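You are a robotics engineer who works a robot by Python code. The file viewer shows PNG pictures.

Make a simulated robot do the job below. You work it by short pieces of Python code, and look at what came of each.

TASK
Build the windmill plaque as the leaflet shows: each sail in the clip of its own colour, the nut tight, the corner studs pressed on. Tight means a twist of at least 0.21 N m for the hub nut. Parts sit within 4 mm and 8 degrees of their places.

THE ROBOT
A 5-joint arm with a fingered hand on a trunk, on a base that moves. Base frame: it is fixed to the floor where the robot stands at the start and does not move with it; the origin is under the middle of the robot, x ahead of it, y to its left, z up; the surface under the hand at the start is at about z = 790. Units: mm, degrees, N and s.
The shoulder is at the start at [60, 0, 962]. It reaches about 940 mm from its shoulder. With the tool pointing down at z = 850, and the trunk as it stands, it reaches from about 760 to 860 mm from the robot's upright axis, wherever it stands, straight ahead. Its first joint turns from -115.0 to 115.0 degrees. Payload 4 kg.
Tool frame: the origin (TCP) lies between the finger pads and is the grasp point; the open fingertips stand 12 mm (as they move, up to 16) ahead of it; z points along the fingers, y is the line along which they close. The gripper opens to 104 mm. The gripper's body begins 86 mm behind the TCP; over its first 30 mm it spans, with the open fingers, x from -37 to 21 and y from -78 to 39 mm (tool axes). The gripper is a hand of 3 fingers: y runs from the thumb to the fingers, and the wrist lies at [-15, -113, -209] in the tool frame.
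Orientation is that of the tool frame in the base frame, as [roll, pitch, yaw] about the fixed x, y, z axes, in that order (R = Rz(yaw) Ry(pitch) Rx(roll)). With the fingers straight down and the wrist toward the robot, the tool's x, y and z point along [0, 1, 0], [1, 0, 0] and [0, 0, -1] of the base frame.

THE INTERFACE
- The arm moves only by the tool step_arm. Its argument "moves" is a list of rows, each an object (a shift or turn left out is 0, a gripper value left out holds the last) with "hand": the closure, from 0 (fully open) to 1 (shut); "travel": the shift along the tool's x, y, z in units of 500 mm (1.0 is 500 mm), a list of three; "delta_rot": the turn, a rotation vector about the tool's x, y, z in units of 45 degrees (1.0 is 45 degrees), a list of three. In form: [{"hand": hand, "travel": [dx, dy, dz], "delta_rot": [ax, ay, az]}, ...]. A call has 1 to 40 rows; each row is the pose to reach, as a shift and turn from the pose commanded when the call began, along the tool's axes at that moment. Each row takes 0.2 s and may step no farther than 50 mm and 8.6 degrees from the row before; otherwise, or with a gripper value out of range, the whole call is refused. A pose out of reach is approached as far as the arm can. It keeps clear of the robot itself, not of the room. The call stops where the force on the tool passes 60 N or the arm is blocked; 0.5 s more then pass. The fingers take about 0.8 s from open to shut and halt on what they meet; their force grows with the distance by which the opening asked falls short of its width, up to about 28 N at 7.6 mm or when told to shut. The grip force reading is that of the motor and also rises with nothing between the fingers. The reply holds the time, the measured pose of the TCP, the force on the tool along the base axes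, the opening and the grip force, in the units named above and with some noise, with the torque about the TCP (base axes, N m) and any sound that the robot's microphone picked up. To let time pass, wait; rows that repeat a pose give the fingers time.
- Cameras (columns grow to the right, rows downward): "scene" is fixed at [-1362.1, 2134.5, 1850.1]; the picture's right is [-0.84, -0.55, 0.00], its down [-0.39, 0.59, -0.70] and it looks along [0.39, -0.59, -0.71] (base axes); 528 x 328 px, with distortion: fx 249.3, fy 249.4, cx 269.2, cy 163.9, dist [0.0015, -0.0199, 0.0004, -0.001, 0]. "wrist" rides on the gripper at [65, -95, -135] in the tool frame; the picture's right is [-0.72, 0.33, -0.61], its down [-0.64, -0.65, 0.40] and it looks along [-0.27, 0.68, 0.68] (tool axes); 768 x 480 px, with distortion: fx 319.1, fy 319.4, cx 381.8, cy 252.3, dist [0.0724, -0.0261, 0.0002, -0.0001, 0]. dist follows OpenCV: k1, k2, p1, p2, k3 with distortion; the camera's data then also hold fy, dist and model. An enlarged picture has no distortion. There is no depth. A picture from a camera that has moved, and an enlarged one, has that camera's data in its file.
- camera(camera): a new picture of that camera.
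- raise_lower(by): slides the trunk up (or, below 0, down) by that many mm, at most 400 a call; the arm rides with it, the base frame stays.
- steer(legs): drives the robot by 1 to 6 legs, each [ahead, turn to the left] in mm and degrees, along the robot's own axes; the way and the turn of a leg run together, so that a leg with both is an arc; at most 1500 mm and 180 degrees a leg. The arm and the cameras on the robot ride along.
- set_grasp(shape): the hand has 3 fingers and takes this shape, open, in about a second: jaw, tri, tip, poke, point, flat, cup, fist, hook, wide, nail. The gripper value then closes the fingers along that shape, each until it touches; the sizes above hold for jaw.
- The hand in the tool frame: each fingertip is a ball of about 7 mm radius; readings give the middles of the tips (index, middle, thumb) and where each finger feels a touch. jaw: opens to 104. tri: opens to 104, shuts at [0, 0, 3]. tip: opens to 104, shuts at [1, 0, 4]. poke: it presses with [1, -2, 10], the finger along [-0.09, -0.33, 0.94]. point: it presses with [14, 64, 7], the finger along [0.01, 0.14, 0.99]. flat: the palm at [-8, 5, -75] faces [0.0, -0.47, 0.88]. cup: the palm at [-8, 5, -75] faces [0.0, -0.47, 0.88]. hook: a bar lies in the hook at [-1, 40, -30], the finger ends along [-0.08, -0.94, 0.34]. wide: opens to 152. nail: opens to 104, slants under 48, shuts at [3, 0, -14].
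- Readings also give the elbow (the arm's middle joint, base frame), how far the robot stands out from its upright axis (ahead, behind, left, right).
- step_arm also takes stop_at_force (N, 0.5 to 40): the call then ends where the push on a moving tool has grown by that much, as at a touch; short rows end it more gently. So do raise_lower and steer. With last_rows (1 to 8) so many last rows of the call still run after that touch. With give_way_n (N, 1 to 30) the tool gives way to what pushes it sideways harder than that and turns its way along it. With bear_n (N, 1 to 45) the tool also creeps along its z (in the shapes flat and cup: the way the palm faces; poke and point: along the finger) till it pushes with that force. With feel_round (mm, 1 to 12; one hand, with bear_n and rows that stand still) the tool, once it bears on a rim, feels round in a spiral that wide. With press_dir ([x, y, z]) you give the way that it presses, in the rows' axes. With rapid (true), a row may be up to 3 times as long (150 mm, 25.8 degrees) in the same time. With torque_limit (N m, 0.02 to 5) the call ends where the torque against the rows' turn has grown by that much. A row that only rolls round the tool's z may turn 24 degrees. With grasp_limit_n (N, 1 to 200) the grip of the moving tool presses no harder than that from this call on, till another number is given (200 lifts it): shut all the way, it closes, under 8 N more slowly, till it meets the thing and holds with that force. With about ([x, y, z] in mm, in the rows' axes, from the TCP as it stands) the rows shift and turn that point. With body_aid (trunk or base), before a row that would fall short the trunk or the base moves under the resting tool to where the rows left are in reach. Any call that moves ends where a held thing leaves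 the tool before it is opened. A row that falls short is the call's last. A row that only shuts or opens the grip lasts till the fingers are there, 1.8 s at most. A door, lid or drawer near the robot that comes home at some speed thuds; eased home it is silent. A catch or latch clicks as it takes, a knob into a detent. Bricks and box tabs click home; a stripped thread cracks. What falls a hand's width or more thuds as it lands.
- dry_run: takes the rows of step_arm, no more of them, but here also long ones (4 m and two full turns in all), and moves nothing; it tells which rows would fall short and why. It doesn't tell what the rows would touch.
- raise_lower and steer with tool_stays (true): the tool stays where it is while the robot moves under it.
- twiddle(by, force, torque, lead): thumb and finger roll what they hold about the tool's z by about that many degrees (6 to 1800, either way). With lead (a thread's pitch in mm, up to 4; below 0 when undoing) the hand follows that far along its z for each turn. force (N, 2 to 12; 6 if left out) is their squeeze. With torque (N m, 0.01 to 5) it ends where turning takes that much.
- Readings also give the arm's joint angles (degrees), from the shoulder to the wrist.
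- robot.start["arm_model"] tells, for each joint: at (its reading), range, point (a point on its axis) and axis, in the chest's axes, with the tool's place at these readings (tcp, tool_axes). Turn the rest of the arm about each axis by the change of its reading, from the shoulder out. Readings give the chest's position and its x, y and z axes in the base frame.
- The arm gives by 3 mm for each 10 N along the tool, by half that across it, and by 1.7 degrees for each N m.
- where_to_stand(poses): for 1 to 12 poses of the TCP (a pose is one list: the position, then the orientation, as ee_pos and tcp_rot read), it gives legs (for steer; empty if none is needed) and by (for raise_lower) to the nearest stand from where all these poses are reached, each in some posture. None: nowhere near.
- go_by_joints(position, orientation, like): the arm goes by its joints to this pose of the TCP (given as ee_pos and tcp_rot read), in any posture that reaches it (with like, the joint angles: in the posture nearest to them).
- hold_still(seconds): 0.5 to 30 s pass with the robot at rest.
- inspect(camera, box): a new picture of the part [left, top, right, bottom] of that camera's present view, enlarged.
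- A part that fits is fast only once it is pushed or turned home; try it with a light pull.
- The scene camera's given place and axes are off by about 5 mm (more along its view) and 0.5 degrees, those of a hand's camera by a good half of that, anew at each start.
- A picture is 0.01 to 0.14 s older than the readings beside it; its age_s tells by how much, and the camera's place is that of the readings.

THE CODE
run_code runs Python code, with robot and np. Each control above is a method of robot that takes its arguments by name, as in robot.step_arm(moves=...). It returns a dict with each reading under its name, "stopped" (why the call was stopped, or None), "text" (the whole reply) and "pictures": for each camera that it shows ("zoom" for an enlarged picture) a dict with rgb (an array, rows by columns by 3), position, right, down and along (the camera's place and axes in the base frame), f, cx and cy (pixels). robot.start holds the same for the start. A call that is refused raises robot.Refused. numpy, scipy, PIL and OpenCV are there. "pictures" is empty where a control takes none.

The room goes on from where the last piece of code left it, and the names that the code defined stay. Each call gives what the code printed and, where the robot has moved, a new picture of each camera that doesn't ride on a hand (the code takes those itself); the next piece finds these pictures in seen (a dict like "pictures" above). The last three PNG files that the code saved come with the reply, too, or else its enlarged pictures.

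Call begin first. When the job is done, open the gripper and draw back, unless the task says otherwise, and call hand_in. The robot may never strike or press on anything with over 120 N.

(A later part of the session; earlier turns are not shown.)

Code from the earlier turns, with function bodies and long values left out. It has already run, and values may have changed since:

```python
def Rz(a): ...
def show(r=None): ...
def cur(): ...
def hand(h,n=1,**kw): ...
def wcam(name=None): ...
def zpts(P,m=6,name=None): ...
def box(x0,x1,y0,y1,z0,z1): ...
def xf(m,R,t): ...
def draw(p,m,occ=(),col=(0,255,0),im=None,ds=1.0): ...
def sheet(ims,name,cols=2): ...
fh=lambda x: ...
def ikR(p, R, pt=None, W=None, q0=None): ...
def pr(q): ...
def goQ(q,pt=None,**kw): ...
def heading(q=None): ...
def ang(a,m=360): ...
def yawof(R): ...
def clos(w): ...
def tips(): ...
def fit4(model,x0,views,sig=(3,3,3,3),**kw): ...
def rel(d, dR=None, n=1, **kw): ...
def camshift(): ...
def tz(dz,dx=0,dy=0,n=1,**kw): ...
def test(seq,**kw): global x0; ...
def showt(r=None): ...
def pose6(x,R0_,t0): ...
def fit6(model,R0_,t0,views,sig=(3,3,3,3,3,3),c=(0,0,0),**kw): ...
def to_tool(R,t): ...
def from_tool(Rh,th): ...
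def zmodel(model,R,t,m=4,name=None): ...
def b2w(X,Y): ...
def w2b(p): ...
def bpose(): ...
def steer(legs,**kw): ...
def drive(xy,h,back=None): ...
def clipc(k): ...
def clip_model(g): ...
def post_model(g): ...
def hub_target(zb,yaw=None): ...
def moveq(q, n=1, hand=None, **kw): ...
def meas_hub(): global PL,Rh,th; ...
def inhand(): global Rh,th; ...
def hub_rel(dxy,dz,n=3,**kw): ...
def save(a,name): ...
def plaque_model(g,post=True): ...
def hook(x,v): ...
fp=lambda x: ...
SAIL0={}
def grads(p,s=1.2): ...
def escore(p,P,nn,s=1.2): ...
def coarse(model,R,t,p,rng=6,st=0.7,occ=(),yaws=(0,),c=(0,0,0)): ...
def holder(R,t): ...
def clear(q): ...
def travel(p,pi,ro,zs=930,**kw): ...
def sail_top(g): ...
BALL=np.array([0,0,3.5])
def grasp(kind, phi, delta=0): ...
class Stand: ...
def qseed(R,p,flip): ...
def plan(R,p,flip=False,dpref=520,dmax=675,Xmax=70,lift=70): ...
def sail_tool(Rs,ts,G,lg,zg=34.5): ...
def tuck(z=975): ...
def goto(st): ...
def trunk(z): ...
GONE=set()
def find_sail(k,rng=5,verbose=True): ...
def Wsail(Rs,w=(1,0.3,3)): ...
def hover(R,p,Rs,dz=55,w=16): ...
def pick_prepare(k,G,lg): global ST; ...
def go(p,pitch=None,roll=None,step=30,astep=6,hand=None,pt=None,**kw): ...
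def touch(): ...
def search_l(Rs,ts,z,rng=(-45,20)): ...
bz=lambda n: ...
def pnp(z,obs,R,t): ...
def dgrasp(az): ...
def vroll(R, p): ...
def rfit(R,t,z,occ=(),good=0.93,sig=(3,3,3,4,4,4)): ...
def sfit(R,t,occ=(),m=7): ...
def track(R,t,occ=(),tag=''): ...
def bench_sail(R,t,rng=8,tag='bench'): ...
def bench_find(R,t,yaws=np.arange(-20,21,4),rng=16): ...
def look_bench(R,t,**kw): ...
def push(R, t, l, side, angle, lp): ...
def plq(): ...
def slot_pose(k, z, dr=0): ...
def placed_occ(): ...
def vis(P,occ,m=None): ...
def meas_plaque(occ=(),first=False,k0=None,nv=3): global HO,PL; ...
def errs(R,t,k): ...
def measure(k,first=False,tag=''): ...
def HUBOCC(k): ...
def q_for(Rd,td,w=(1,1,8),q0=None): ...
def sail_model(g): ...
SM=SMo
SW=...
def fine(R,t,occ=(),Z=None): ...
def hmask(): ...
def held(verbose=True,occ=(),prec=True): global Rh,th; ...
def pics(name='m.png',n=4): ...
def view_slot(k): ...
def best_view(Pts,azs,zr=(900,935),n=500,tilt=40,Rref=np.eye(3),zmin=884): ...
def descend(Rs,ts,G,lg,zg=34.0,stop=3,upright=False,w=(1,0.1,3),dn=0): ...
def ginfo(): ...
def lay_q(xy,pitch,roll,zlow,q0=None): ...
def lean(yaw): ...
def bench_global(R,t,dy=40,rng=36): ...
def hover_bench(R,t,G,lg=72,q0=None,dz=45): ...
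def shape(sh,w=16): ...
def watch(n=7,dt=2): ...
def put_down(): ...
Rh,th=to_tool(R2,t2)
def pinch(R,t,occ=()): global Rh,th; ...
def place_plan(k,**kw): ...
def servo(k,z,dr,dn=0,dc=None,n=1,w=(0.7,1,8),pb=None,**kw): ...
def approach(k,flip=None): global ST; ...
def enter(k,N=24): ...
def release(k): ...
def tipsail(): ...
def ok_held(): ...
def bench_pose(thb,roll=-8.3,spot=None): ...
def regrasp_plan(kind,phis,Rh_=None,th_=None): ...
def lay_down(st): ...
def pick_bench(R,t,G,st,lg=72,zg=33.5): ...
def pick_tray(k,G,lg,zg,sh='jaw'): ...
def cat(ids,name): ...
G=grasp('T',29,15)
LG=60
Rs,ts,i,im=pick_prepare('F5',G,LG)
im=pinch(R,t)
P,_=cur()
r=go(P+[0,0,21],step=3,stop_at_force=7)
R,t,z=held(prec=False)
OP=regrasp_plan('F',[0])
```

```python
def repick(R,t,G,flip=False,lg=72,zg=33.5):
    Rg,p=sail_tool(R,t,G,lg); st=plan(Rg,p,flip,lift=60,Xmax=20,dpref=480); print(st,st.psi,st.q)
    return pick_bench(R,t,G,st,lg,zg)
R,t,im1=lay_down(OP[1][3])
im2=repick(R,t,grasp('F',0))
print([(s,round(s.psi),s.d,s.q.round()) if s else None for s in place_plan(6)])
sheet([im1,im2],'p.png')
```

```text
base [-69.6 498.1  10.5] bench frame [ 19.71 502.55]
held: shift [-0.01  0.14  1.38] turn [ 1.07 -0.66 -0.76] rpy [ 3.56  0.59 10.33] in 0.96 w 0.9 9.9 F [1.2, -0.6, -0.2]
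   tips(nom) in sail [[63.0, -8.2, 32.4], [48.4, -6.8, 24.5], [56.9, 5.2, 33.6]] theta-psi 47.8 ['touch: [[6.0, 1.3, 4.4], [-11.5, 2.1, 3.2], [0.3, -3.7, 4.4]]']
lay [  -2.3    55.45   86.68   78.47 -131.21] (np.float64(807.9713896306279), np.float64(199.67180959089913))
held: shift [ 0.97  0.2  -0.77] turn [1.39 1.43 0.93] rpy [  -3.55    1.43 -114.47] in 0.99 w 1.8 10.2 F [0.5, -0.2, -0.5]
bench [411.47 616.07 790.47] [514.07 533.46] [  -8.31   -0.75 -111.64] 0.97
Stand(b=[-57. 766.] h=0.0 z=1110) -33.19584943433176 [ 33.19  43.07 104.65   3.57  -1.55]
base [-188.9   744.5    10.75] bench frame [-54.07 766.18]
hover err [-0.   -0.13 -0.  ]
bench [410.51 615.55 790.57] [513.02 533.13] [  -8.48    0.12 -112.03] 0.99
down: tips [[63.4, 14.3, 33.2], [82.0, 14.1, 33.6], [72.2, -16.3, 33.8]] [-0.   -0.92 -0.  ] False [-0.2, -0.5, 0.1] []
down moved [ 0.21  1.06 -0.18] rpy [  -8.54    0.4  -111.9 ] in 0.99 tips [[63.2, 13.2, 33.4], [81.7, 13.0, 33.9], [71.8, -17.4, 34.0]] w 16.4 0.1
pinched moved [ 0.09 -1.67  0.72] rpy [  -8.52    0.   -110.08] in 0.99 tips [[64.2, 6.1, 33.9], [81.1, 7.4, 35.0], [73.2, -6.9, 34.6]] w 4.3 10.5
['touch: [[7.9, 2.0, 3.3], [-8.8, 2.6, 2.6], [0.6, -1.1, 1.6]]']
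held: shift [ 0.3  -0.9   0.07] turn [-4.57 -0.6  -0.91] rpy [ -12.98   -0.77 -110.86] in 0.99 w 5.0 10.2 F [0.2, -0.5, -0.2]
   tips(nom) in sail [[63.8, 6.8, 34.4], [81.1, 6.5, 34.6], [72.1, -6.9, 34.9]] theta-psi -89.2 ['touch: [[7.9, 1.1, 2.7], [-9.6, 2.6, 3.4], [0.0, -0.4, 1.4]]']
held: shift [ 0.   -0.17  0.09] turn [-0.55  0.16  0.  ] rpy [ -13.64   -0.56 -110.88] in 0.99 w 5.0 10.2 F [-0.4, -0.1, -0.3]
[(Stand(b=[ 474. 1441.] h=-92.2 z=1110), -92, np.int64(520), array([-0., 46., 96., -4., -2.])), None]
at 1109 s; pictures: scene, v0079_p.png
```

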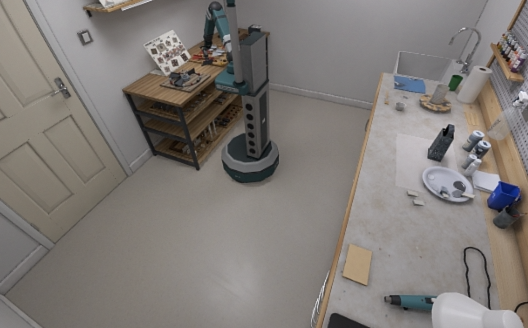

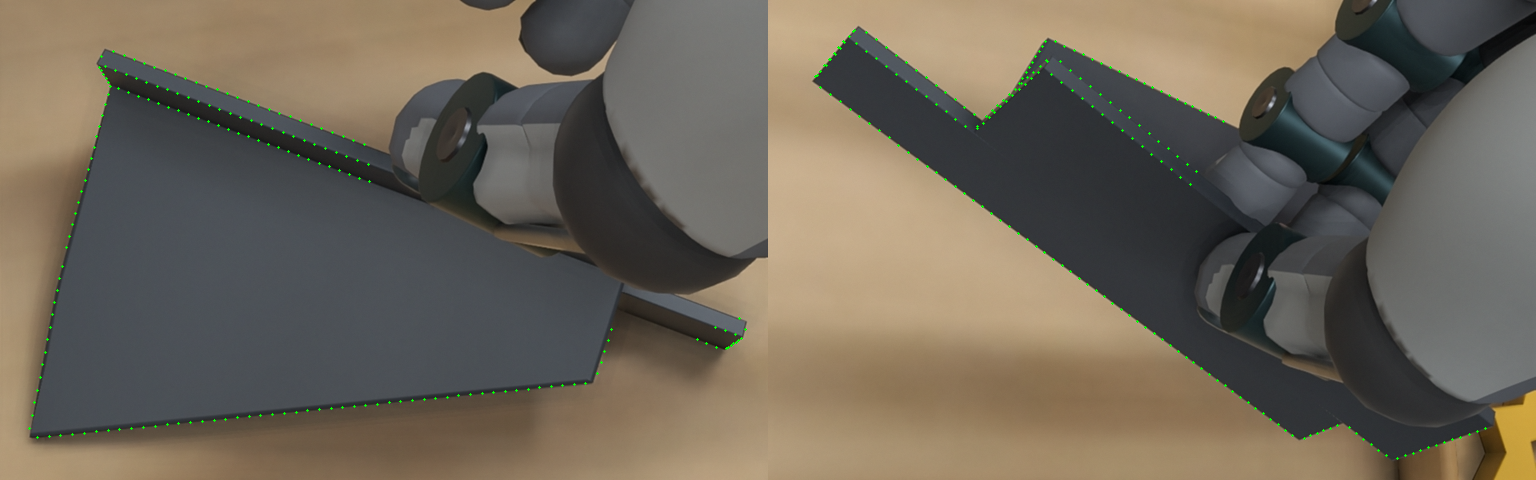

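```python
approach(6,0); pics()
```

```text
Stand(b=[ 474. 1441.] h=-92.2 z=1110) -92.2 [-0.01 46.03 95.5  -3.68 -1.81]
base [-254.8  1421.7    10.75] bench frame [   0.99 1444.35]
base [ 215.2  1504.7   -81.67] bench frame [ 478.26 1442.81]
held: shift [-0.57 -1.05  0.04] turn [-4.53  1.83  3.57] rpy [-18.23   2.13 159.69] in 0.97 w 2.2 10.0 F [-0.5, 1.3, -0.6]
held: shift [ 0.39  0.63 -0.41] turn [ 0.07 -0.89 -0.56] rpy [   0.36    2.1  -170.07] in 0.98 w 0.0 10.0 F [1.0, 0.5, 0.3]
 h0 1.55 h1 1.37 c0 0.65 c1 0.48 gin 3.74 gout -2.52 zt 79.62 zc 75.51 roll 0.37 pitch 2.10 | HO [-0.46 -0.23 -0.04] in 0.98/0.94 F [1.0, 0.5, 0.3]
ik err [0.29 3.01 0.04]
   tips(nom) in sail [[64.1, 6.2, 35.3], [81.3, 4.9, 35.7], [71.6, -8.0, 34.8]] theta-psi -85.3 ['touch: [[7.9, 2.7, 2.4], [-9.1, 3.6, 3.1], [1.5, -0.3, 4.2]]']
Stand(b=[ 521. 1456.] h=-95.6 z=1110) -95.6 [-0.01 47.4  95.23 -9.32 -2.65]
base [ 253.9  1525.5   -86.04] bench frame [ 520.03 1456.43]
held: shift [-0.09  0.32  0.29] turn [-0.68 -0.16 -0.32] rpy [  -0.23    1.95 -174.9 ] in 0.95 w 0.3 9.6 F [-0.6, 0.5, 0.2]
held: shift [ 0.01 -0.05  0.04] turn [-0.38 -0.02 -0.07] rpy [  -0.08   -1.88 -169.58] in 0.98 w 0.4 9.9 F [0.1, 0.2, -0.5]
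 h0 -1.37 h1 -1.39 c0 -1.29 c1 -1.31 gin 1.32 gout -0.23 zt 77.69 zc 81.37 roll -0.07 pitch -1.88 | HO [-0.57 -0.22  0.  ] in 0.98/0.95 F [0.1, 0.2, -0.5]
ik err [-0.14 -0.54 -0.01]
   tips(nom) in sail [[64.2, 5.6, 35.1], [81.4, 4.5, 35.4], [71.8, -8.5, 34.3]] theta-psi -85.9 ['touch: [[8.1, 2.7, 3.1], [-9.2, 5.7, 3.0], [1.1, 1.2, 4.0]]']
 h0 0.53 h1 0.52 c0 0.76 c1 0.75 gin 3.21 gout -2.16 zt 42.64 zc 46.56 roll -0.45 pitch -2.00 | HO [-0.62 -0.25  0.02] in 0.95/0.95 F [0.3, 0.2, 1.0]
 h0 -1.22 h1 -1.27 c0 -1.16 c1 -1.20 gin 3.66 gout -2.65 zt 28.07 zc 31.89 roll -0.17 pitch -1.96 | HO [-0.65 -0.3   0.04] in 0.94/0.92 F [-0.4, -0.2, -0.8]
at 1150 s; pictures: scene, v0080_m.png
```

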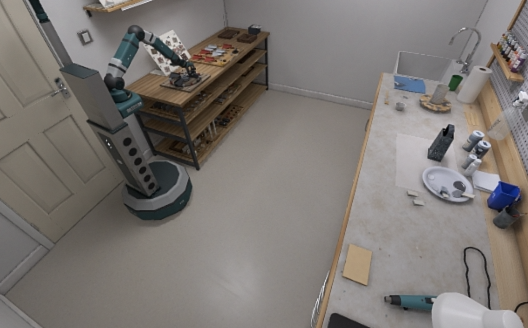

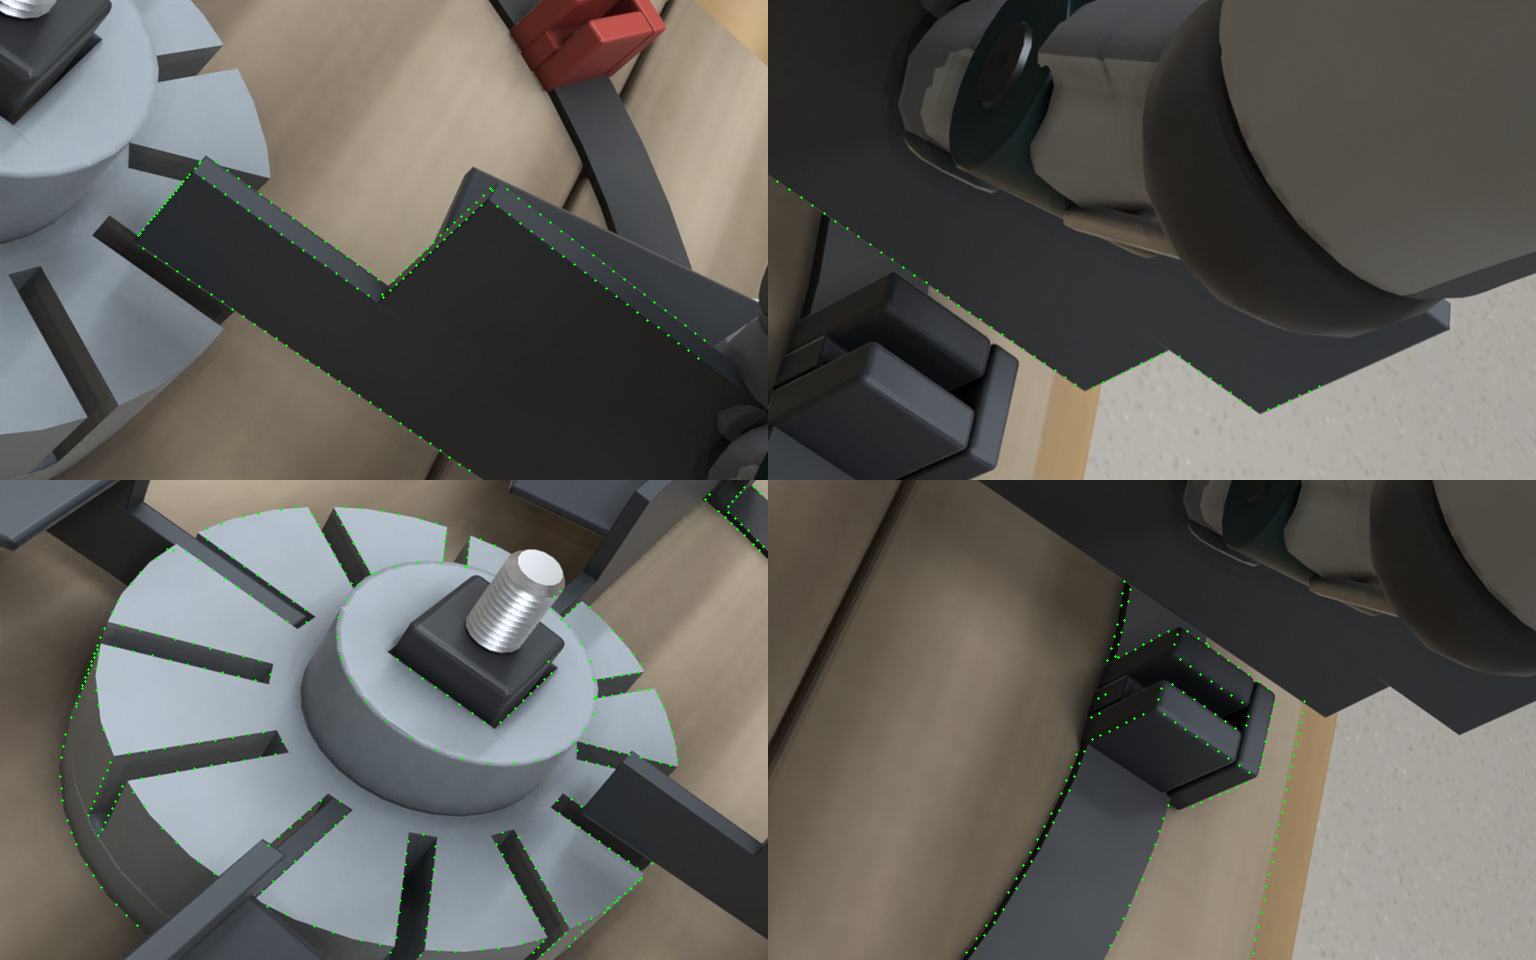

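```python
ok=enter(6); print(ok); pics()
if ok: release(6)
```

```text
air h0 0.04 h1 0.00 c0 0.30 c1 0.28 gin 3.03 gout -2.15 zt 25.75 zc 29.42 roll -0.17 pitch -1.88 | HO [-0.79 -0.31  0.08] in 0.94/0.92 F [-0.3, -0.1, -0.4]
hub h0 0.58 h1 0.50 c0 0.48 c1 0.43 gin 0.70 gout 0.35 zt 20.57 zc 23.35 roll -0.19 pitch -1.42 | HO [-0.59 -0.29  0.01] in 0.94/0.93 F [-0.3, 0.6, -0.8]
over h0 -0.12 h1 -0.22 c0 -0.27 c1 -0.35 gin 0.46 gout 0.52 zt 17.07 zc 19.93 roll -0.21 pitch -1.47 | HO [-0.66 -0.34  0.04] in 0.93/0.91 F [-0.3, 0.8, -0.2]
clip h0 0.10 h1 0.06 c0 0.01 c1 -0.02 gin 0.36 gout 0.63 zt 11.56 zc 14.36 roll 0.18 pitch -1.43 | HO [-0.65 -0.12  0.02] in 0.93/0.91 F [-0.5, -0.9, -1.0]
seat h0 0.63 h1 0.50 c0 0.38 c1 0.26 gin -0.03 gout 1.07 zt 7.04 zc 7.19 roll -0.57 pitch -0.07 | HO [-0.56 -0.57 -0.02] in 0.94/0.94 F [-0.1, 0.8, 1.0]
True
placed 6 h0 -0.14 h1 -0.16 c0 0.09 c1 0.08 gin -0.10 gout 1.12 zt 7.03 zc 7.22 roll -3.51 pitch -0.10 HO [-0.59 -0.27 -0.46  0.02] 0.95 0.99 0.94
at 1159 s; pictures: scene, v0081_m.png, v0082_r.png
```

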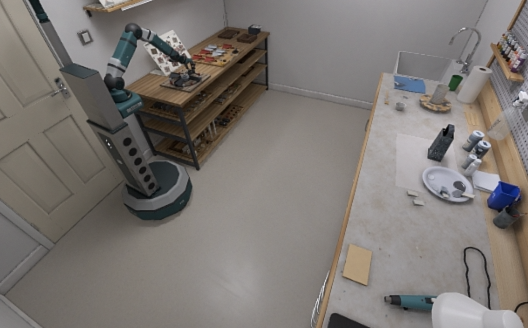

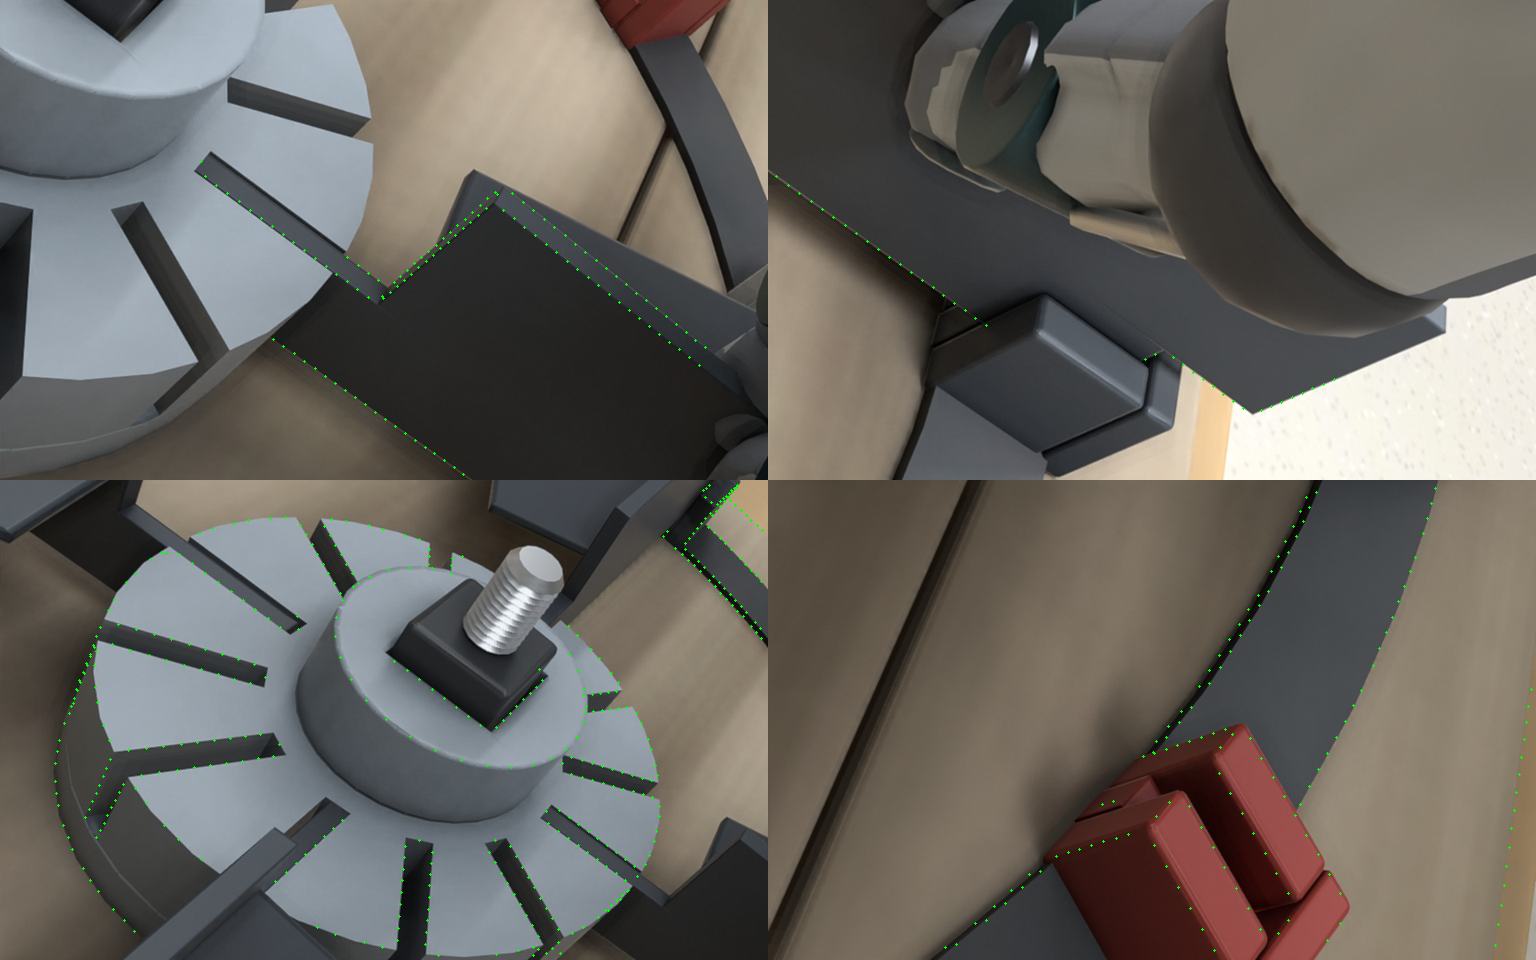

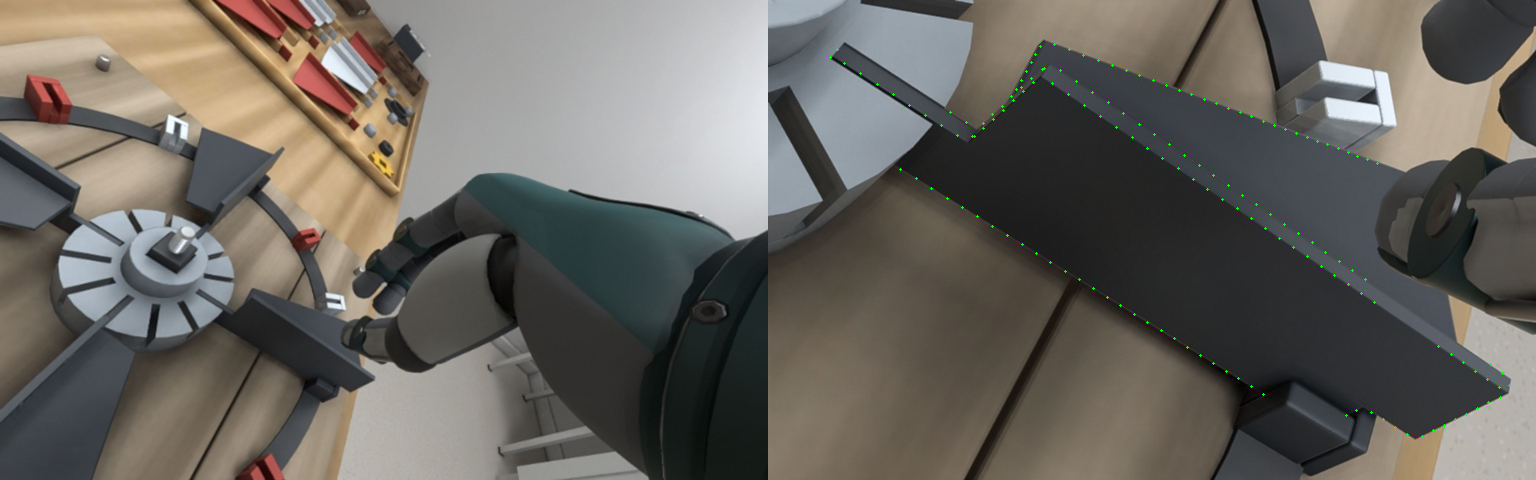

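```python
def hypo(G,lg=65,zg=33):
    Rh_=G.T; return Rh_,BALL-Rh_@[lg,0,zg]
def opts(k,G,lg=65,**kw):
    global Rh,th
    o=(Rh,th); Rh,th=hypo(G,lg); s=place_plan(k,**kw); Rh,th=o
    return [(x,round(x.psi),int(x.d),x.q.round().tolist()) if x else None for x in s]
for k in (1,4,7,10,2,5,8,11):
    print('k',k)
    for nm,G in [('T29,12',grasp('T',29,12)),('T29,6',grasp('T',29,6)),('T22,6',grasp('T',22,6)),('T0',grasp('T',0)),('F0',grasp('F',0)),('F0,4',grasp('F',0,-5)),('F8',grasp('F',8)),('F-8',grasp('F',-8))]:
        o=opts(k,G)
        if any(o): print('   ',nm,o)
v=SAIL0['N2']
for phi,de in [(22,12),(25,15),(22,15),(29,15),(25,12)]:
    R,p=sail_tool(Rz(v[3]),v[:3],grasp('T',phi,de),65,32); st=plan(R,p); print(phi,de,st,st and st.q.round())
```

```text
k 1
    T29,12 [(Stand(b=[-67. 932.] h=0.0 z=1110), -17, 520, [17.0, 47.0, 95.0, 1.0, 55.0]), None]
    T29,6 [(Stand(b=[-62. 991.] h=0.0 z=1110), -22, 520, [22.0, 48.0, 95.0, -5.0, 49.0]), None]
    T22,6 [(Stand(b=[ -18. 1052.] h=0.0 z=1110), -29, 520, [29.0, 46.0, 95.0, 1.0, 40.0]), None]
    T0 [(Stand(b=[ 227. 1392.] h=-58.2 z=1110), -58, 565, [-0.0, 51.0, 84.0, 8.0, 2.0]), None]
k 4
    T0 [(Stand(b=[-80. 459.] h=0.0 z=1110), 31, 520, [-31.0, 45.0, 96.0, 2.0, 2.0]), None]
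    F8 [None, (Stand(b=[ 17. 669.] h=0.0 z=1110), 18, 570, [-18.0, 51.0, 82.0, 84.0, 165.0])]
k 7
    T29,12 [None, (Stand(b=[ 18. 852.] h=0.0 z=1110), -17, 570, [17.0, 53.0, 82.0, 81.0, -125.0])]
    T29,6 [None, (Stand(b=[ 16. 892.] h=0.0 z=1110), -22, 600, [22.0, 59.0, 73.0, 90.0, -131.0])]
    T22,6 [None, (Stand(b=[ 16. 945.] h=0.0 z=1110), -28, 610, [28.0, 59.0, 70.0, 89.0, -140.0])]
    F0 [(Stand(b=[ 119. 1317.] h=-61.3 z=1110), -61, 555, [-0.0, 49.0, 87.0, 7.0, -2.0]), None]
    F0,4 [(Stand(b=[ 117. 1314.] h=-61.0 z=1110), -61, 535, [-0.0, 48.0, 92.0, -2.0, -2.0]), None]
    F8 [(Stand(b=[ 240. 1396.] h=-71.7 z=1110), -72, 575, [-0.0, 52.0, 81.0, 9.0, -15.0]), None]
    F-8 [(Stand(b=[  -0. 1166.] h=0.0 z=1110), -51, 520, [51.0, 45.0, 96.0, 2.0, 11.0]), None]
k 10
    F0 [(Stand(b=[ -7. 334.] h=0.0 z=1110), 29, 520, [-29.0, 45.0, 96.0, 2.0, -2.0]), None]
    F0,4 [(Stand(b=[-22. 323.] h=0.0 z=1110), 29, 520, [-29.0, 46.0, 95.0, -4.0, -2.0]), None]
    F8 [(Stand(b=[-61. 446.] h=0.0 z=1110), 19, 520, [-19.0, 45.0, 96.0, 1.0, -15.0]), None]
    F-8 [(Stand(b=[ 19. 195.] h=0.0 z=1110), 40, 575, [-40.0, 53.0, 81.0, 9.0, 11.0]), None]
k 2
    T29,12 [(Stand(b=[-93. 625.] h=0.0 z=1110), 12, 520, [-12.0, 47.0, 95.0, 1.0, 55.0]), None]
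    T29,6 [(Stand(b=[-119.  679.] h=0.0 z=1110), 8, 520, [-8.0, 48.0, 95.0, -5.0, 49.0]), None]
    T22,6 [(Stand(b=[-111.  754.] h=0.0 z=1110), 1, 520, [-1.0, 46.0, 95.0, 1.0, 40.0]), None]
    T0 [(Stand(b=[ -27. 1091.] h=0.0 z=1110), -28, 520, [28.0, 45.0, 96.0, 2.0, 2.0]), None]
k 5
    T0 [(Stand(b=[59. 71.] h=0.0 z=1110), 62, 675, [-62.0, 72.0, 41.0, 30.0, 2.0]), None]
    F8 [None, (Stand(b=[ 42. 359.] h=0.0 z=1140), 48, 675, [-48.0, 75.0, 40.0, 103.0, 165.0])]
k 8
    T29,12 [None, (Stand(b=[ 15. 594.] h=0.0 z=1110), 13, 575, [-13.0, 54.0, 81.0, 82.0, -125.0])]
    T29,6 [None, (Stand(b=[ 19. 631.] h=0.0 z=1110), 8, 580, [-8.0, 56.0, 79.0, 87.0, -131.0])]
    T22,6 [None, (Stand(b=[ 17. 676.] h=0.0 z=1110), 2, 565, [-2.0, 52.0, 84.0, 82.0, -140.0])]
    F0 [(Stand(b=[-97. 969.] h=0.0 z=1110), -31, 520, [31.0, 45.0, 96.0, 2.0, -2.0]), None]
    F0,4 [(Stand(b=[-114.  976.] h=0.0 z=1110), -31, 520, [31.0, 46.0, 95.0, -4.0, -2.0]), None]
    F8 [(Stand(b=[  -8. 1054.] h=0.0 z=1110), -41, 495, [41.0, 42.0, 102.0, -2.0, -15.0]), None]
    F-8 [(Stand(b=[-153.  857.] h=0.0 z=1110), -21, 520, [21.0, 45.0, 96.0, 2.0, 11.0]), None]
k 11
    T29,12 [(Stand(b=[ 421. 1424.] h=-77.1 z=1110), -77, 570, [-0.0, 53.0, 82.0, 8.0, 55.0]), None]
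    T29,6 [(Stand(b=[ 488. 1421.] h=-81.9 z=1110), -82, 540, [-0.0, 50.0, 90.0, -2.0, 49.0]), None]
    T22,6 [(Stand(b=[ 572. 1425.] h=-88.2 z=1110), -88, 550, [-0.0, 50.0, 88.0, 5.0, 40.0]), None]
    F8 [(Stand(b=[52. 90.] h=0.0 z=1110), 49, 675, [-49.0, 72.0, 41.0, 29.0, -15.0]), None]
22 12 Stand(b=[ 30. 756.] h=0.0 z=1110) [54. 76. 39. 33. 44.]
25 15 Stand(b=[ 18. 642.] h=0.0 z=1110) [48. 59. 74. 16. 52.]
22 15 Stand(b=[ 18. 704.] h=0.0 z=1110) [51. 69. 53. 29. 47.]
29 15 Stand(b=[ 19. 580.] h=0.0 z=1110) [45. 53. 89.  4. 57.]
25 12 Stand(b=[ 20. 700.] h=0.0 z=1110) [51. 65. 62. 19. 48.]
at 1159 s; pictures: none, as the robot has not moved
```

```python
im=pick_tray('F3',grasp('T',29,15),62,31.8); showt(); ok_held()
sheet([wcam(),im],'p.png')
```

```text
Stand(b=[ 63. 606.] h=0.0 z=1110) -44.819436752907336 [44.82 76.71 38.78 30.65 57.2 ]
base [-251.1  1437.3   -79.67] bench frame [   7.39 1459.05]
base [-88.8  583.8    9.83] bench frame [ 15.99 590.3 ]
  in [ 62.67 589.42]
err [ 0.07 -0.78  0.01]
F3 [636.69 183.84 797.6 ] [-2.13 -0.14 11.33] 0.98 0.029 205
down: tips [[68.8, -15.8, 30.5], [54.8, -12.0, 21.7], [62.8, 14.9, 37.6]] [ 0.09 -0.94  0.01] False [0.4, 0.1, -0.5] []
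down moved [0.11 0.35 0.6 ] rpy [-2.57 -0.28 11.4 ] in 1.0 tips [[68.7, -16.2, 29.8], [54.7, -12.3, 21.0], [62.8, 14.4, 37.1]] w 15.6 0.1
pinched moved [-0.13 -0.88 -0.47] rpy [ 2.86 -0.39 11.4 ] in 0.98 tips [[67.7, -6.9, 34.4], [53.9, -8.6, 25.4], [61.9, 7.2, 36.7]] w 8.1 10.4
['touch: [[5.2, 3.1, 4.2], [-11.4, 4.6, 4.0], [0.2, -0.1, -0.5]]']
   tips(nom) in sail [[68.3, -6.0, 33.8], [53.7, -4.4, 26.0], [62.4, 7.4, 35.2]] theta-psi 48.1 ['touch: [[5.2, 3.1, 4.2], [-11.4, 4.6, 4.0], [0.2, -0.1, -0.5]]']
None
held: shift [-0.48  2.52  0.72] turn [ 8.95 -0.99  3.83] rpy [11.83 -1.78 14.98] in 0.94 w 8.0 9.9 F [-0.7, 0.0, 0.0]
   tips(nom) in sail [[68.5, -6.7, 34.2], [53.9, -5.2, 26.4], [63.5, 7.3, 33.6]] theta-psi 59.3 ['touch: [[4.6, 3.1, 2.5], [-11.3, 5.4, 3.3], [0.7, 0.8, 0.8]]']
t 1199.4 pos [696.8, 196.5, 851.8] rot [-162.7, -28.8, 3.0] F [-0.7, 0.0, 0.0] T [0.02, 0.02, 0.03] w 8.0 gf 9.9 q [43.4, 70.9, 47.7, 27.1, 58.5] base [-46.7, 588.3, 9.9] chestz 1111.1 STOP: None
    touch: [[4.6, 3.1, 2.5], [-11.3, 5.4, 3.3], [0.7, 0.8, 0.8]] | joints allow a turn about the tool's z of: [0.0, 0.0]
    tips [[5.7, 8.2, 2.4], [-11.0, 10.2, 3.5], [0.5, -5.4, 0.6]]
at 1199 s; pictures: scene, v0083_p.png
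```

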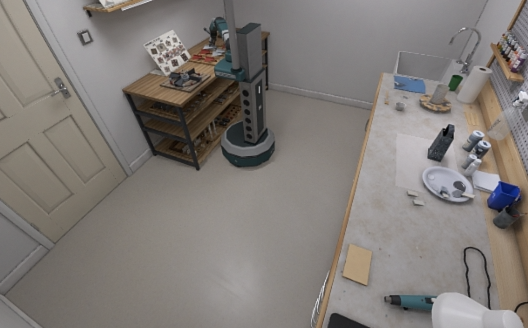

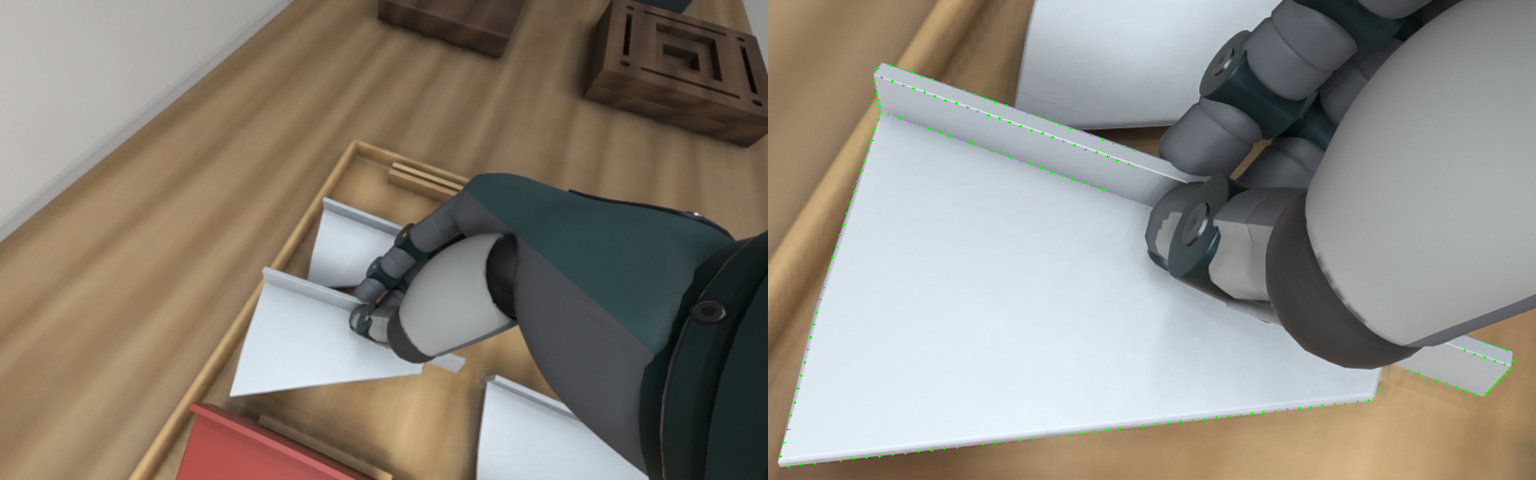

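```python
watch(3,2); ginfo(); ok_held()
approach(1,0); pics()
```

```text
[0.13 0.02 0.03] 0.95 8.0 10.7 [[5.7, 8.2, 2.4], [-11.0, 10.2, 3.5], [0.5, -5.4, 0.6]]
   [0.15 0.02 0.03] 0.95 8.0 10.2 [[5.7, 8.2, 2.4], [-11.0, 10.2, 3.5], [0.5, -5.4, 0.6]]
   [ 2.52  3.79 -3.69] 0.93 4.6 10.3 [[6.0, 8.4, 4.4], [-11.0, 10.2, 3.5], [0.8, -5.3, 1.8]]
   tips(nom) in sail [[68.4, -6.5, 34.6], [54.3, -6.4, 25.8], [62.6, 7.0, 33.0]] theta-psi 53.8 ['touch: [[6.0, 4.2, 3.7], [-11.8, 4.2, 3.3], [-0.3, 0.8, 2.3]]']
Stand(b=[ -80. 1003.] h=0.0 z=1110) -22.7 [ 22.71  50.39  94.45 -12.6   48.86]
base [-256.3  974.4    9.4] bench frame [ -79.7  1004.39]
held: shift [ 1.69 -0.68 -1.55] turn [ 0.17 -1.63  2.59] rpy [14.4   0.39 14.03] in 0.92 w 2.9 10.1 F [0.3, 0.0, 0.3]
held: shift [-0.75  1.01  2.01] turn [-0.42  1.06 -0.52] rpy [ 2.04 -3.18 40.03] in 0.91 w 3.0 9.9 F [0.3, 1.0, -0.5]
 h0 -0.06 h1 -0.29 c0 -1.30 c1 -1.50 gin 2.72 gout -0.41 zt 78.39 zc 83.65 roll 1.95 pitch -2.69 | HO [-0.56 -0.19 -0.01] in 0.91/0.95 F [0.3, 1.0, -0.5]
ik err [ 1.46 -0.9   0.02]
   tips(nom) in sail [[67.4, -7.1, 33.8], [53.3, -6.5, 25.0], [62.0, 6.6, 32.3]] theta-psi 55.5 ['touch: [[5.7, 3.5, 2.7], [-10.7, 3.6, 3.3], [-0.2, -0.1, 3.2]]']
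 h0 1.62 h1 1.55 c0 1.29 c1 1.23 gin 3.46 gout -1.19 zt 43.83 zc 48.16 roll 2.04 pitch -2.21 | HO [-0.54 -0.23 -0.01] in 0.89/0.95 F [0.3, 0.6, 0.4]
 h0 -0.23 h1 -0.13 c0 0.38 c1 0.46 gin 3.40 gout -1.05 zt 26.58 zc 32.09 roll 1.54 pitch -2.82 | HO [-0.58 -0.23 -0.03] in 0.91/0.93 F [0.7, -0.7, -1.1]
at 1226 s; pictures: scene, v0084_m.png
```

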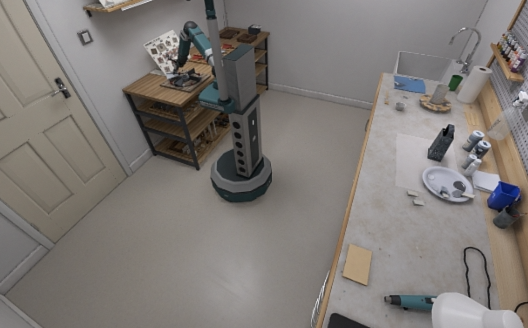

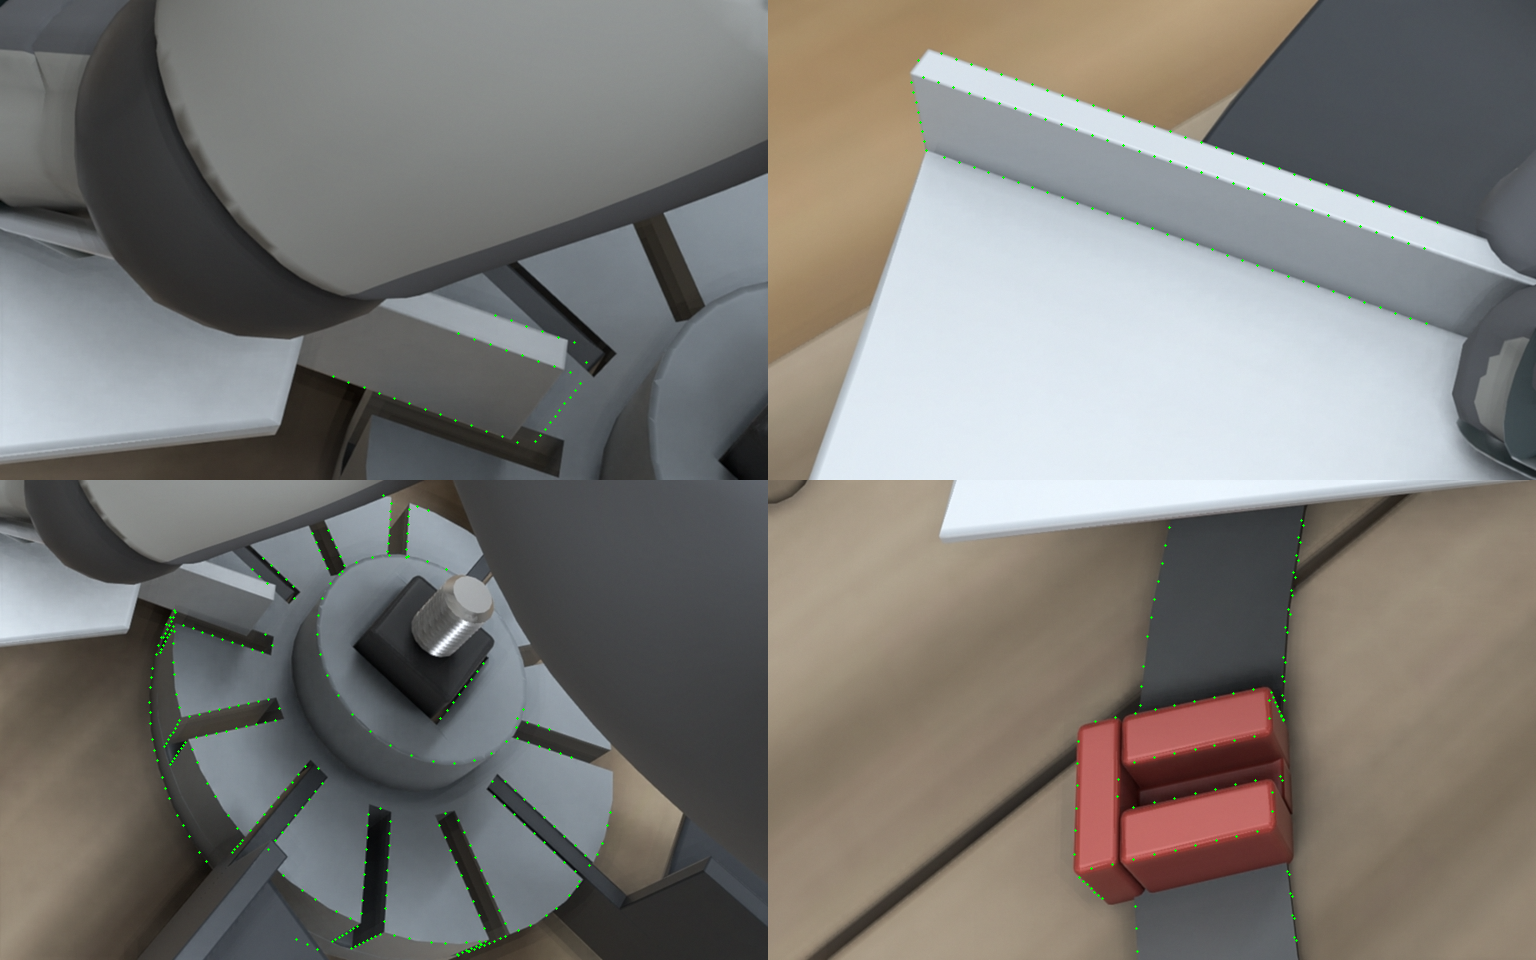

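```python
def fine(R,t,occ=(),Z=None):
    if Z is None:
        m=hmask(); Z=[zpts(box(-3,45,-2,2,0,40)@R.T+t,4),zpts(box(78,128,-2,2,2,40)@R.T+t,4)]; Z=[z for z in Z if z is not None]
        for z in Z: z['mask']=m
    best=None; o=Z[0]['position']
    for s,ws in [(0,(1.2,0.8,0.5,0.35,0.3)),(0,(3,2,1.2,0.8,0.5,0.35,0.3)),(0.015,(1.5,0.8,0.5,0.35,0.3)),(-0.015,(1.5,0.8,0.5,0.35,0.3))]:
        t1=t+(R@[125,0,35]+t-o)*s
        try: R2,t2,i=fit6(SW,R,t1,Z,c=(65,0,25),sig=(2,2,2,2,2,2),ws=ws,occ=occ,ds=0.8)
        except ValueError: continue
        if best is None or i['in']>best[2]['in']+0.005: best=(R2,t2,i,Z)
        if best[2]['in']>=0.975: break
    return best
R,t,e=measure(1); pics()
```

```text
h0 -1.73 h1 -1.50 c0 -0.41 c1 -0.23 gin 4.82 gout -2.39 zt 23.51 zc 30.48 roll 2.04 pitch -3.57 | HO [-0.57 -0.22 -0.04] in 0.92/0.94 F [0.7, -0.7, -1.1]
at 1226 s; pictures: v0085_m.png
```

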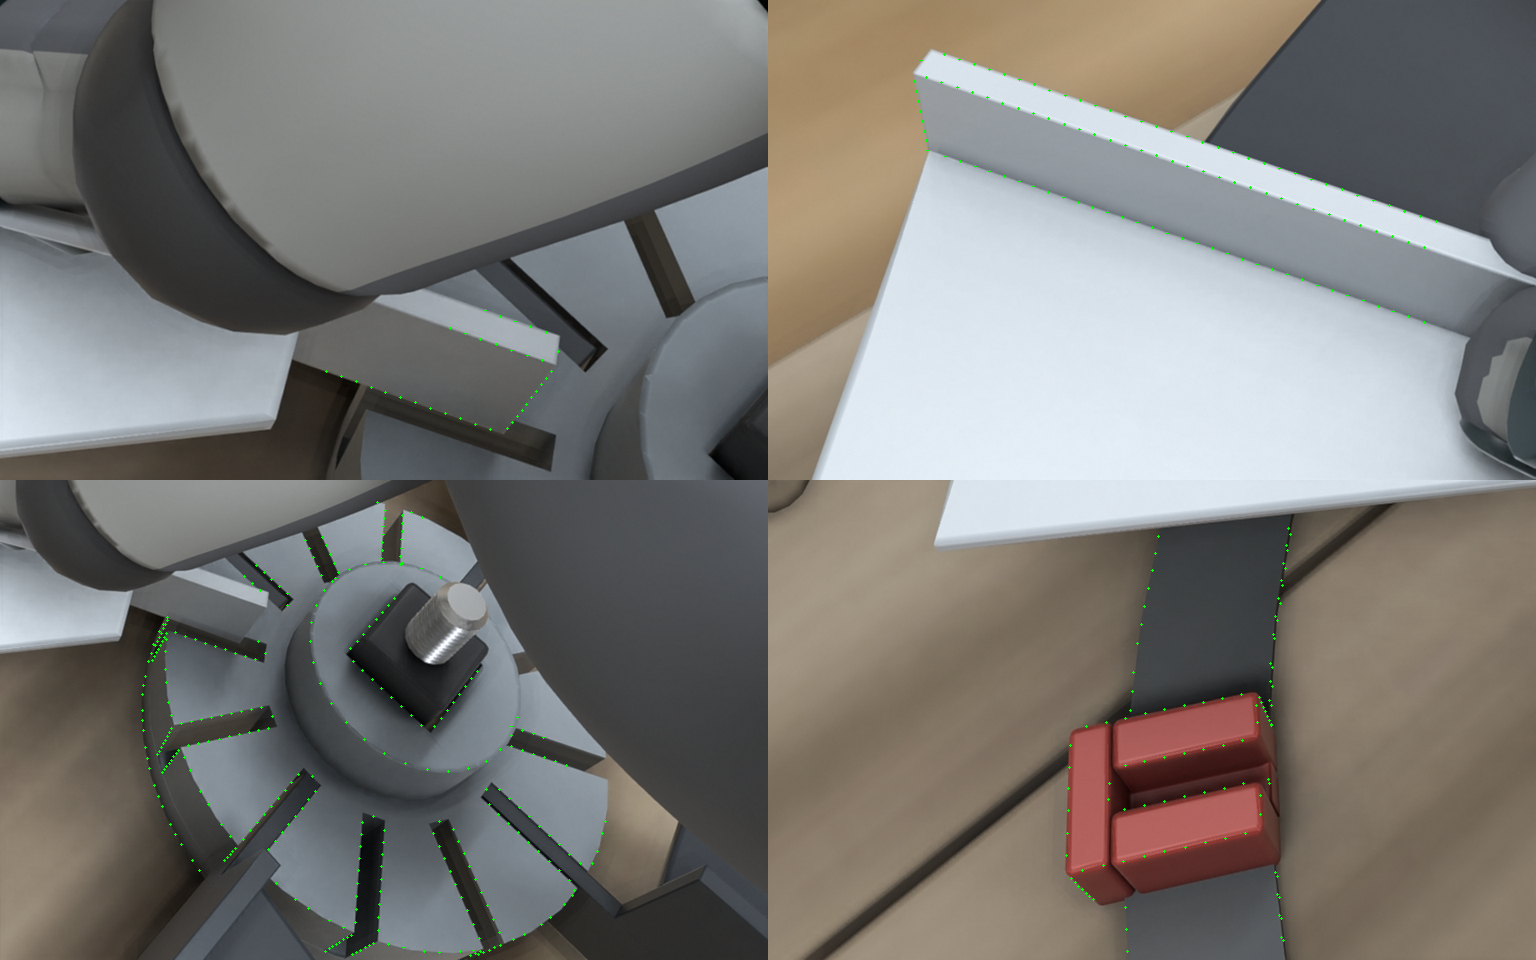

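```python
go(cur()[0]+[0,0,12],step=4); R,t,e=measure(1); go(cur()[0]+[0,0,45]); held()
approach(1,0); pics()
```

```text
h0 -2.37 h1 -2.11 c0 -0.84 c1 -0.64 gin 4.67 gout -2.20 zt 35.64 zc 43.35 roll 2.09 pitch -3.95 | HO [-0.55 -0.21 -0.01] in 0.89/0.96 F [0.2, -0.6, -0.4]
held: shift [-0.    0.02  0.03] turn [-0.03  0.07 -0.03] rpy [ 1.93 -3.88 41.33] in 0.89 w 3.0 10.0 F [0.3, -0.8, 0.0]
Stand(b=[ -61. 1049.] h=0.0 z=1110) -26.8 [ 26.76  49.88  94.6  -11.45  46.89]
base [-244.3  1020.5     9.63] bench frame [ -59.72 1047.63]
held: shift [ 0.84 -0.02 -0.2 ] turn [0.58 1.15 0.75] rpy [ 2.46 -2.76 42.51] in 0.95 w 1.8 9.8 F [0.1, -0.3, -0.2]
held: shift [ 0.04  0.03 -0.08] turn [ 0.33 -0.05  0.4 ] rpy [ 0.17 -1.46 41.21] in 0.93 w 1.9 10.3 F [0.0, 0.8, -0.5]
 h0 1.48 h1 1.69 c0 2.74 c1 2.90 gin 3.51 gout -1.27 zt 77.06 zc 79.94 roll 0.18 pitch -1.47 | HO [-0.58 -0.17 -0.04] in 0.93/0.97 F [0.0, 0.8, -0.5]
ik err [ 0.68 -0.49  0.01]
   tips(nom) in sail [[65.6, -5.5, 36.4], [51.5, -4.6, 27.8], [60.8, 8.3, 34.7]] theta-psi 58.8 ['touch: [[6.0, 5.1, 3.9], [-11.3, 4.9, 3.8], [0.1, 0.7, 3.1]]']
 h0 0.36 h1 0.46 c0 0.91 c1 0.97 gin 3.38 gout -1.09 zt 41.45 zc 45.36 roll 0.92 pitch -2.00 | HO [-0.59 -0.23 -0.05] in 0.91/0.95 F [0.0, 0.0, -0.4]
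 h0 0.91 h1 0.81 c0 0.30 c1 0.20 gin 4.00 gout -1.72 zt 27.09 zc 31.47 roll 1.48 pitch -2.24 | HO [-0.54 -0.25 -0.03] in 0.94/0.94 F [0.2, 0.0, -0.6]
at 1243 s; pictures: scene, v0086_m.png
```

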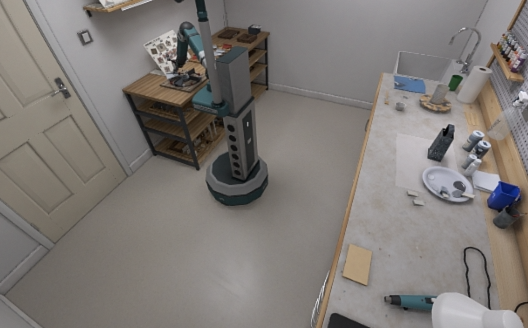

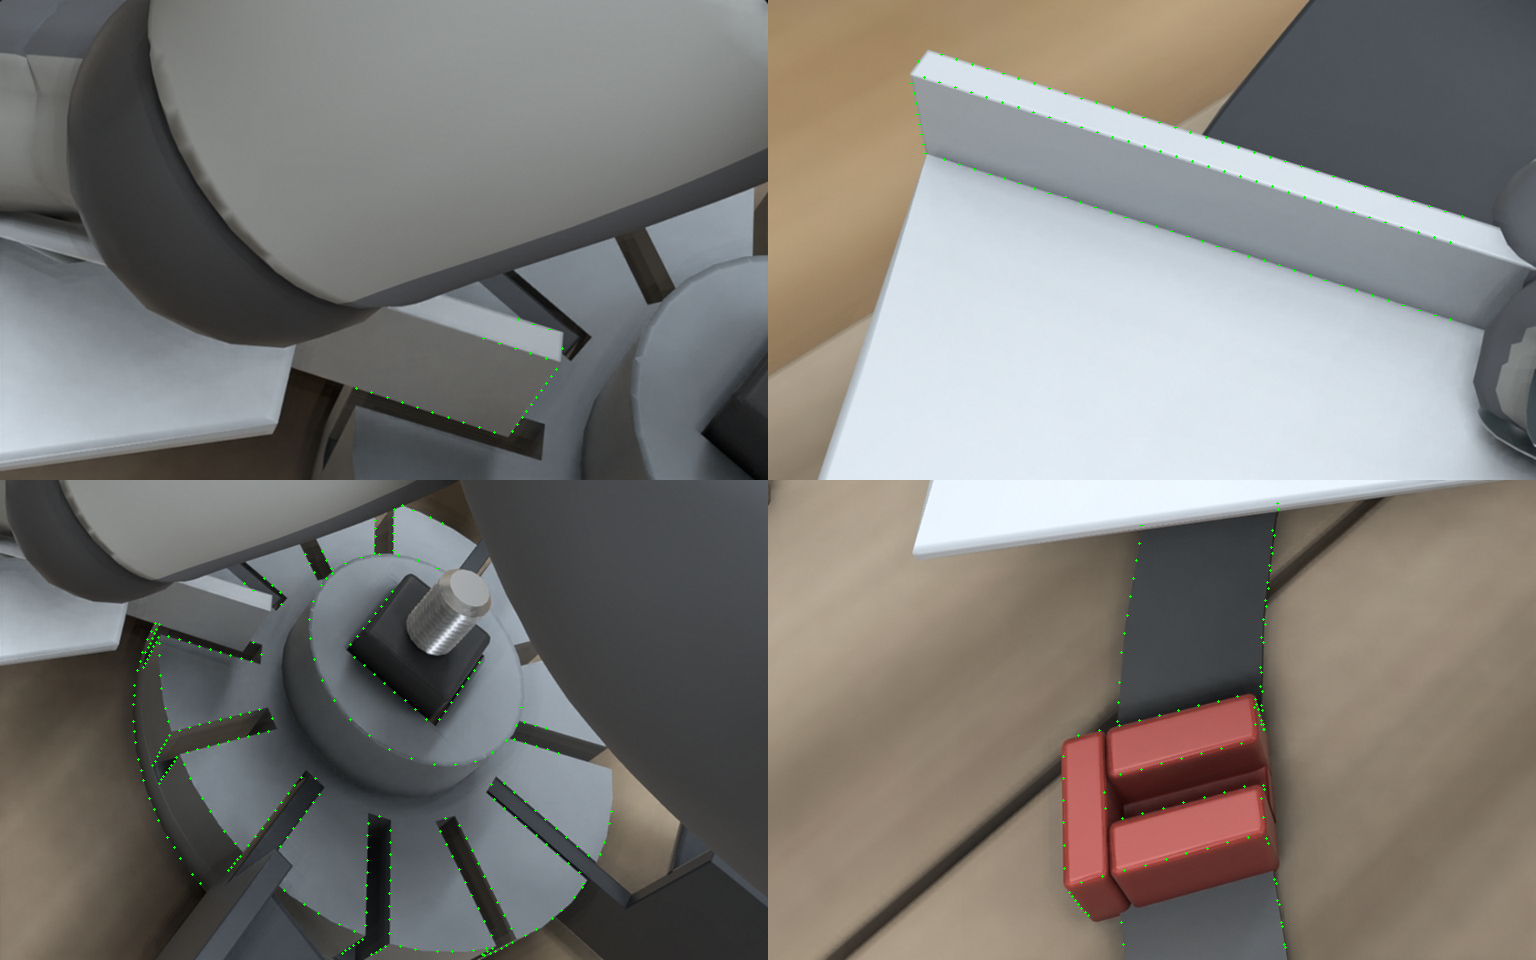

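```python
ok=enter(1); print(ok); pics(); ginfo()
```

```text
hub h0 0.28 h1 0.41 c0 0.96 c1 1.06 gin 2.14 gout 0.09 zt 20.22 zc 24.69 roll 1.12 pitch -2.29 | HO [-0.5  -0.21 -0.06] in 0.95/0.92 F [-0.2, 1.0, -0.9]
over h0 0.17 h1 0.19 c0 0.27 c1 0.26 gin 0.95 gout 1.24 zt 14.59 zc 18.84 roll 1.65 pitch -2.17 | HO [-0.5  -0.15 -0.05] in 0.95/0.94 F [-0.1, 0.0, -1.0]
clip h0 0.44 h1 0.46 c0 0.41 c1 0.40 gin 0.42 gout 1.83 zt 10.18 zc 14.83 roll 1.22 pitch -2.38 | HO [-0.51 -0.2  -0.09] in 0.97/0.94 F [1.6, -0.5, -0.6]
seat h0 1.13 h1 1.11 c0 0.61 c1 0.54 gin 0.30 gout 1.81 zt 9.39 zc 10.54 roll 1.80 pitch -0.59 | HO [-0.46 -0.21 -0.2 ] in 0.96/0.95 F [0.1, 1.7, 2.2]
True
   tips(nom) in sail [[66.6, -7.4, 35.3], [52.6, -6.2, 26.3], [61.9, 6.6, 33.5]] theta-psi 58.4 ['touch: [[6.1, 2.7, 4.7], [-11.8, 5.6, 4.0], [0.3, -0.9, 4.2]]']
at 1248 s; pictures: scene, v0087_m.png
```

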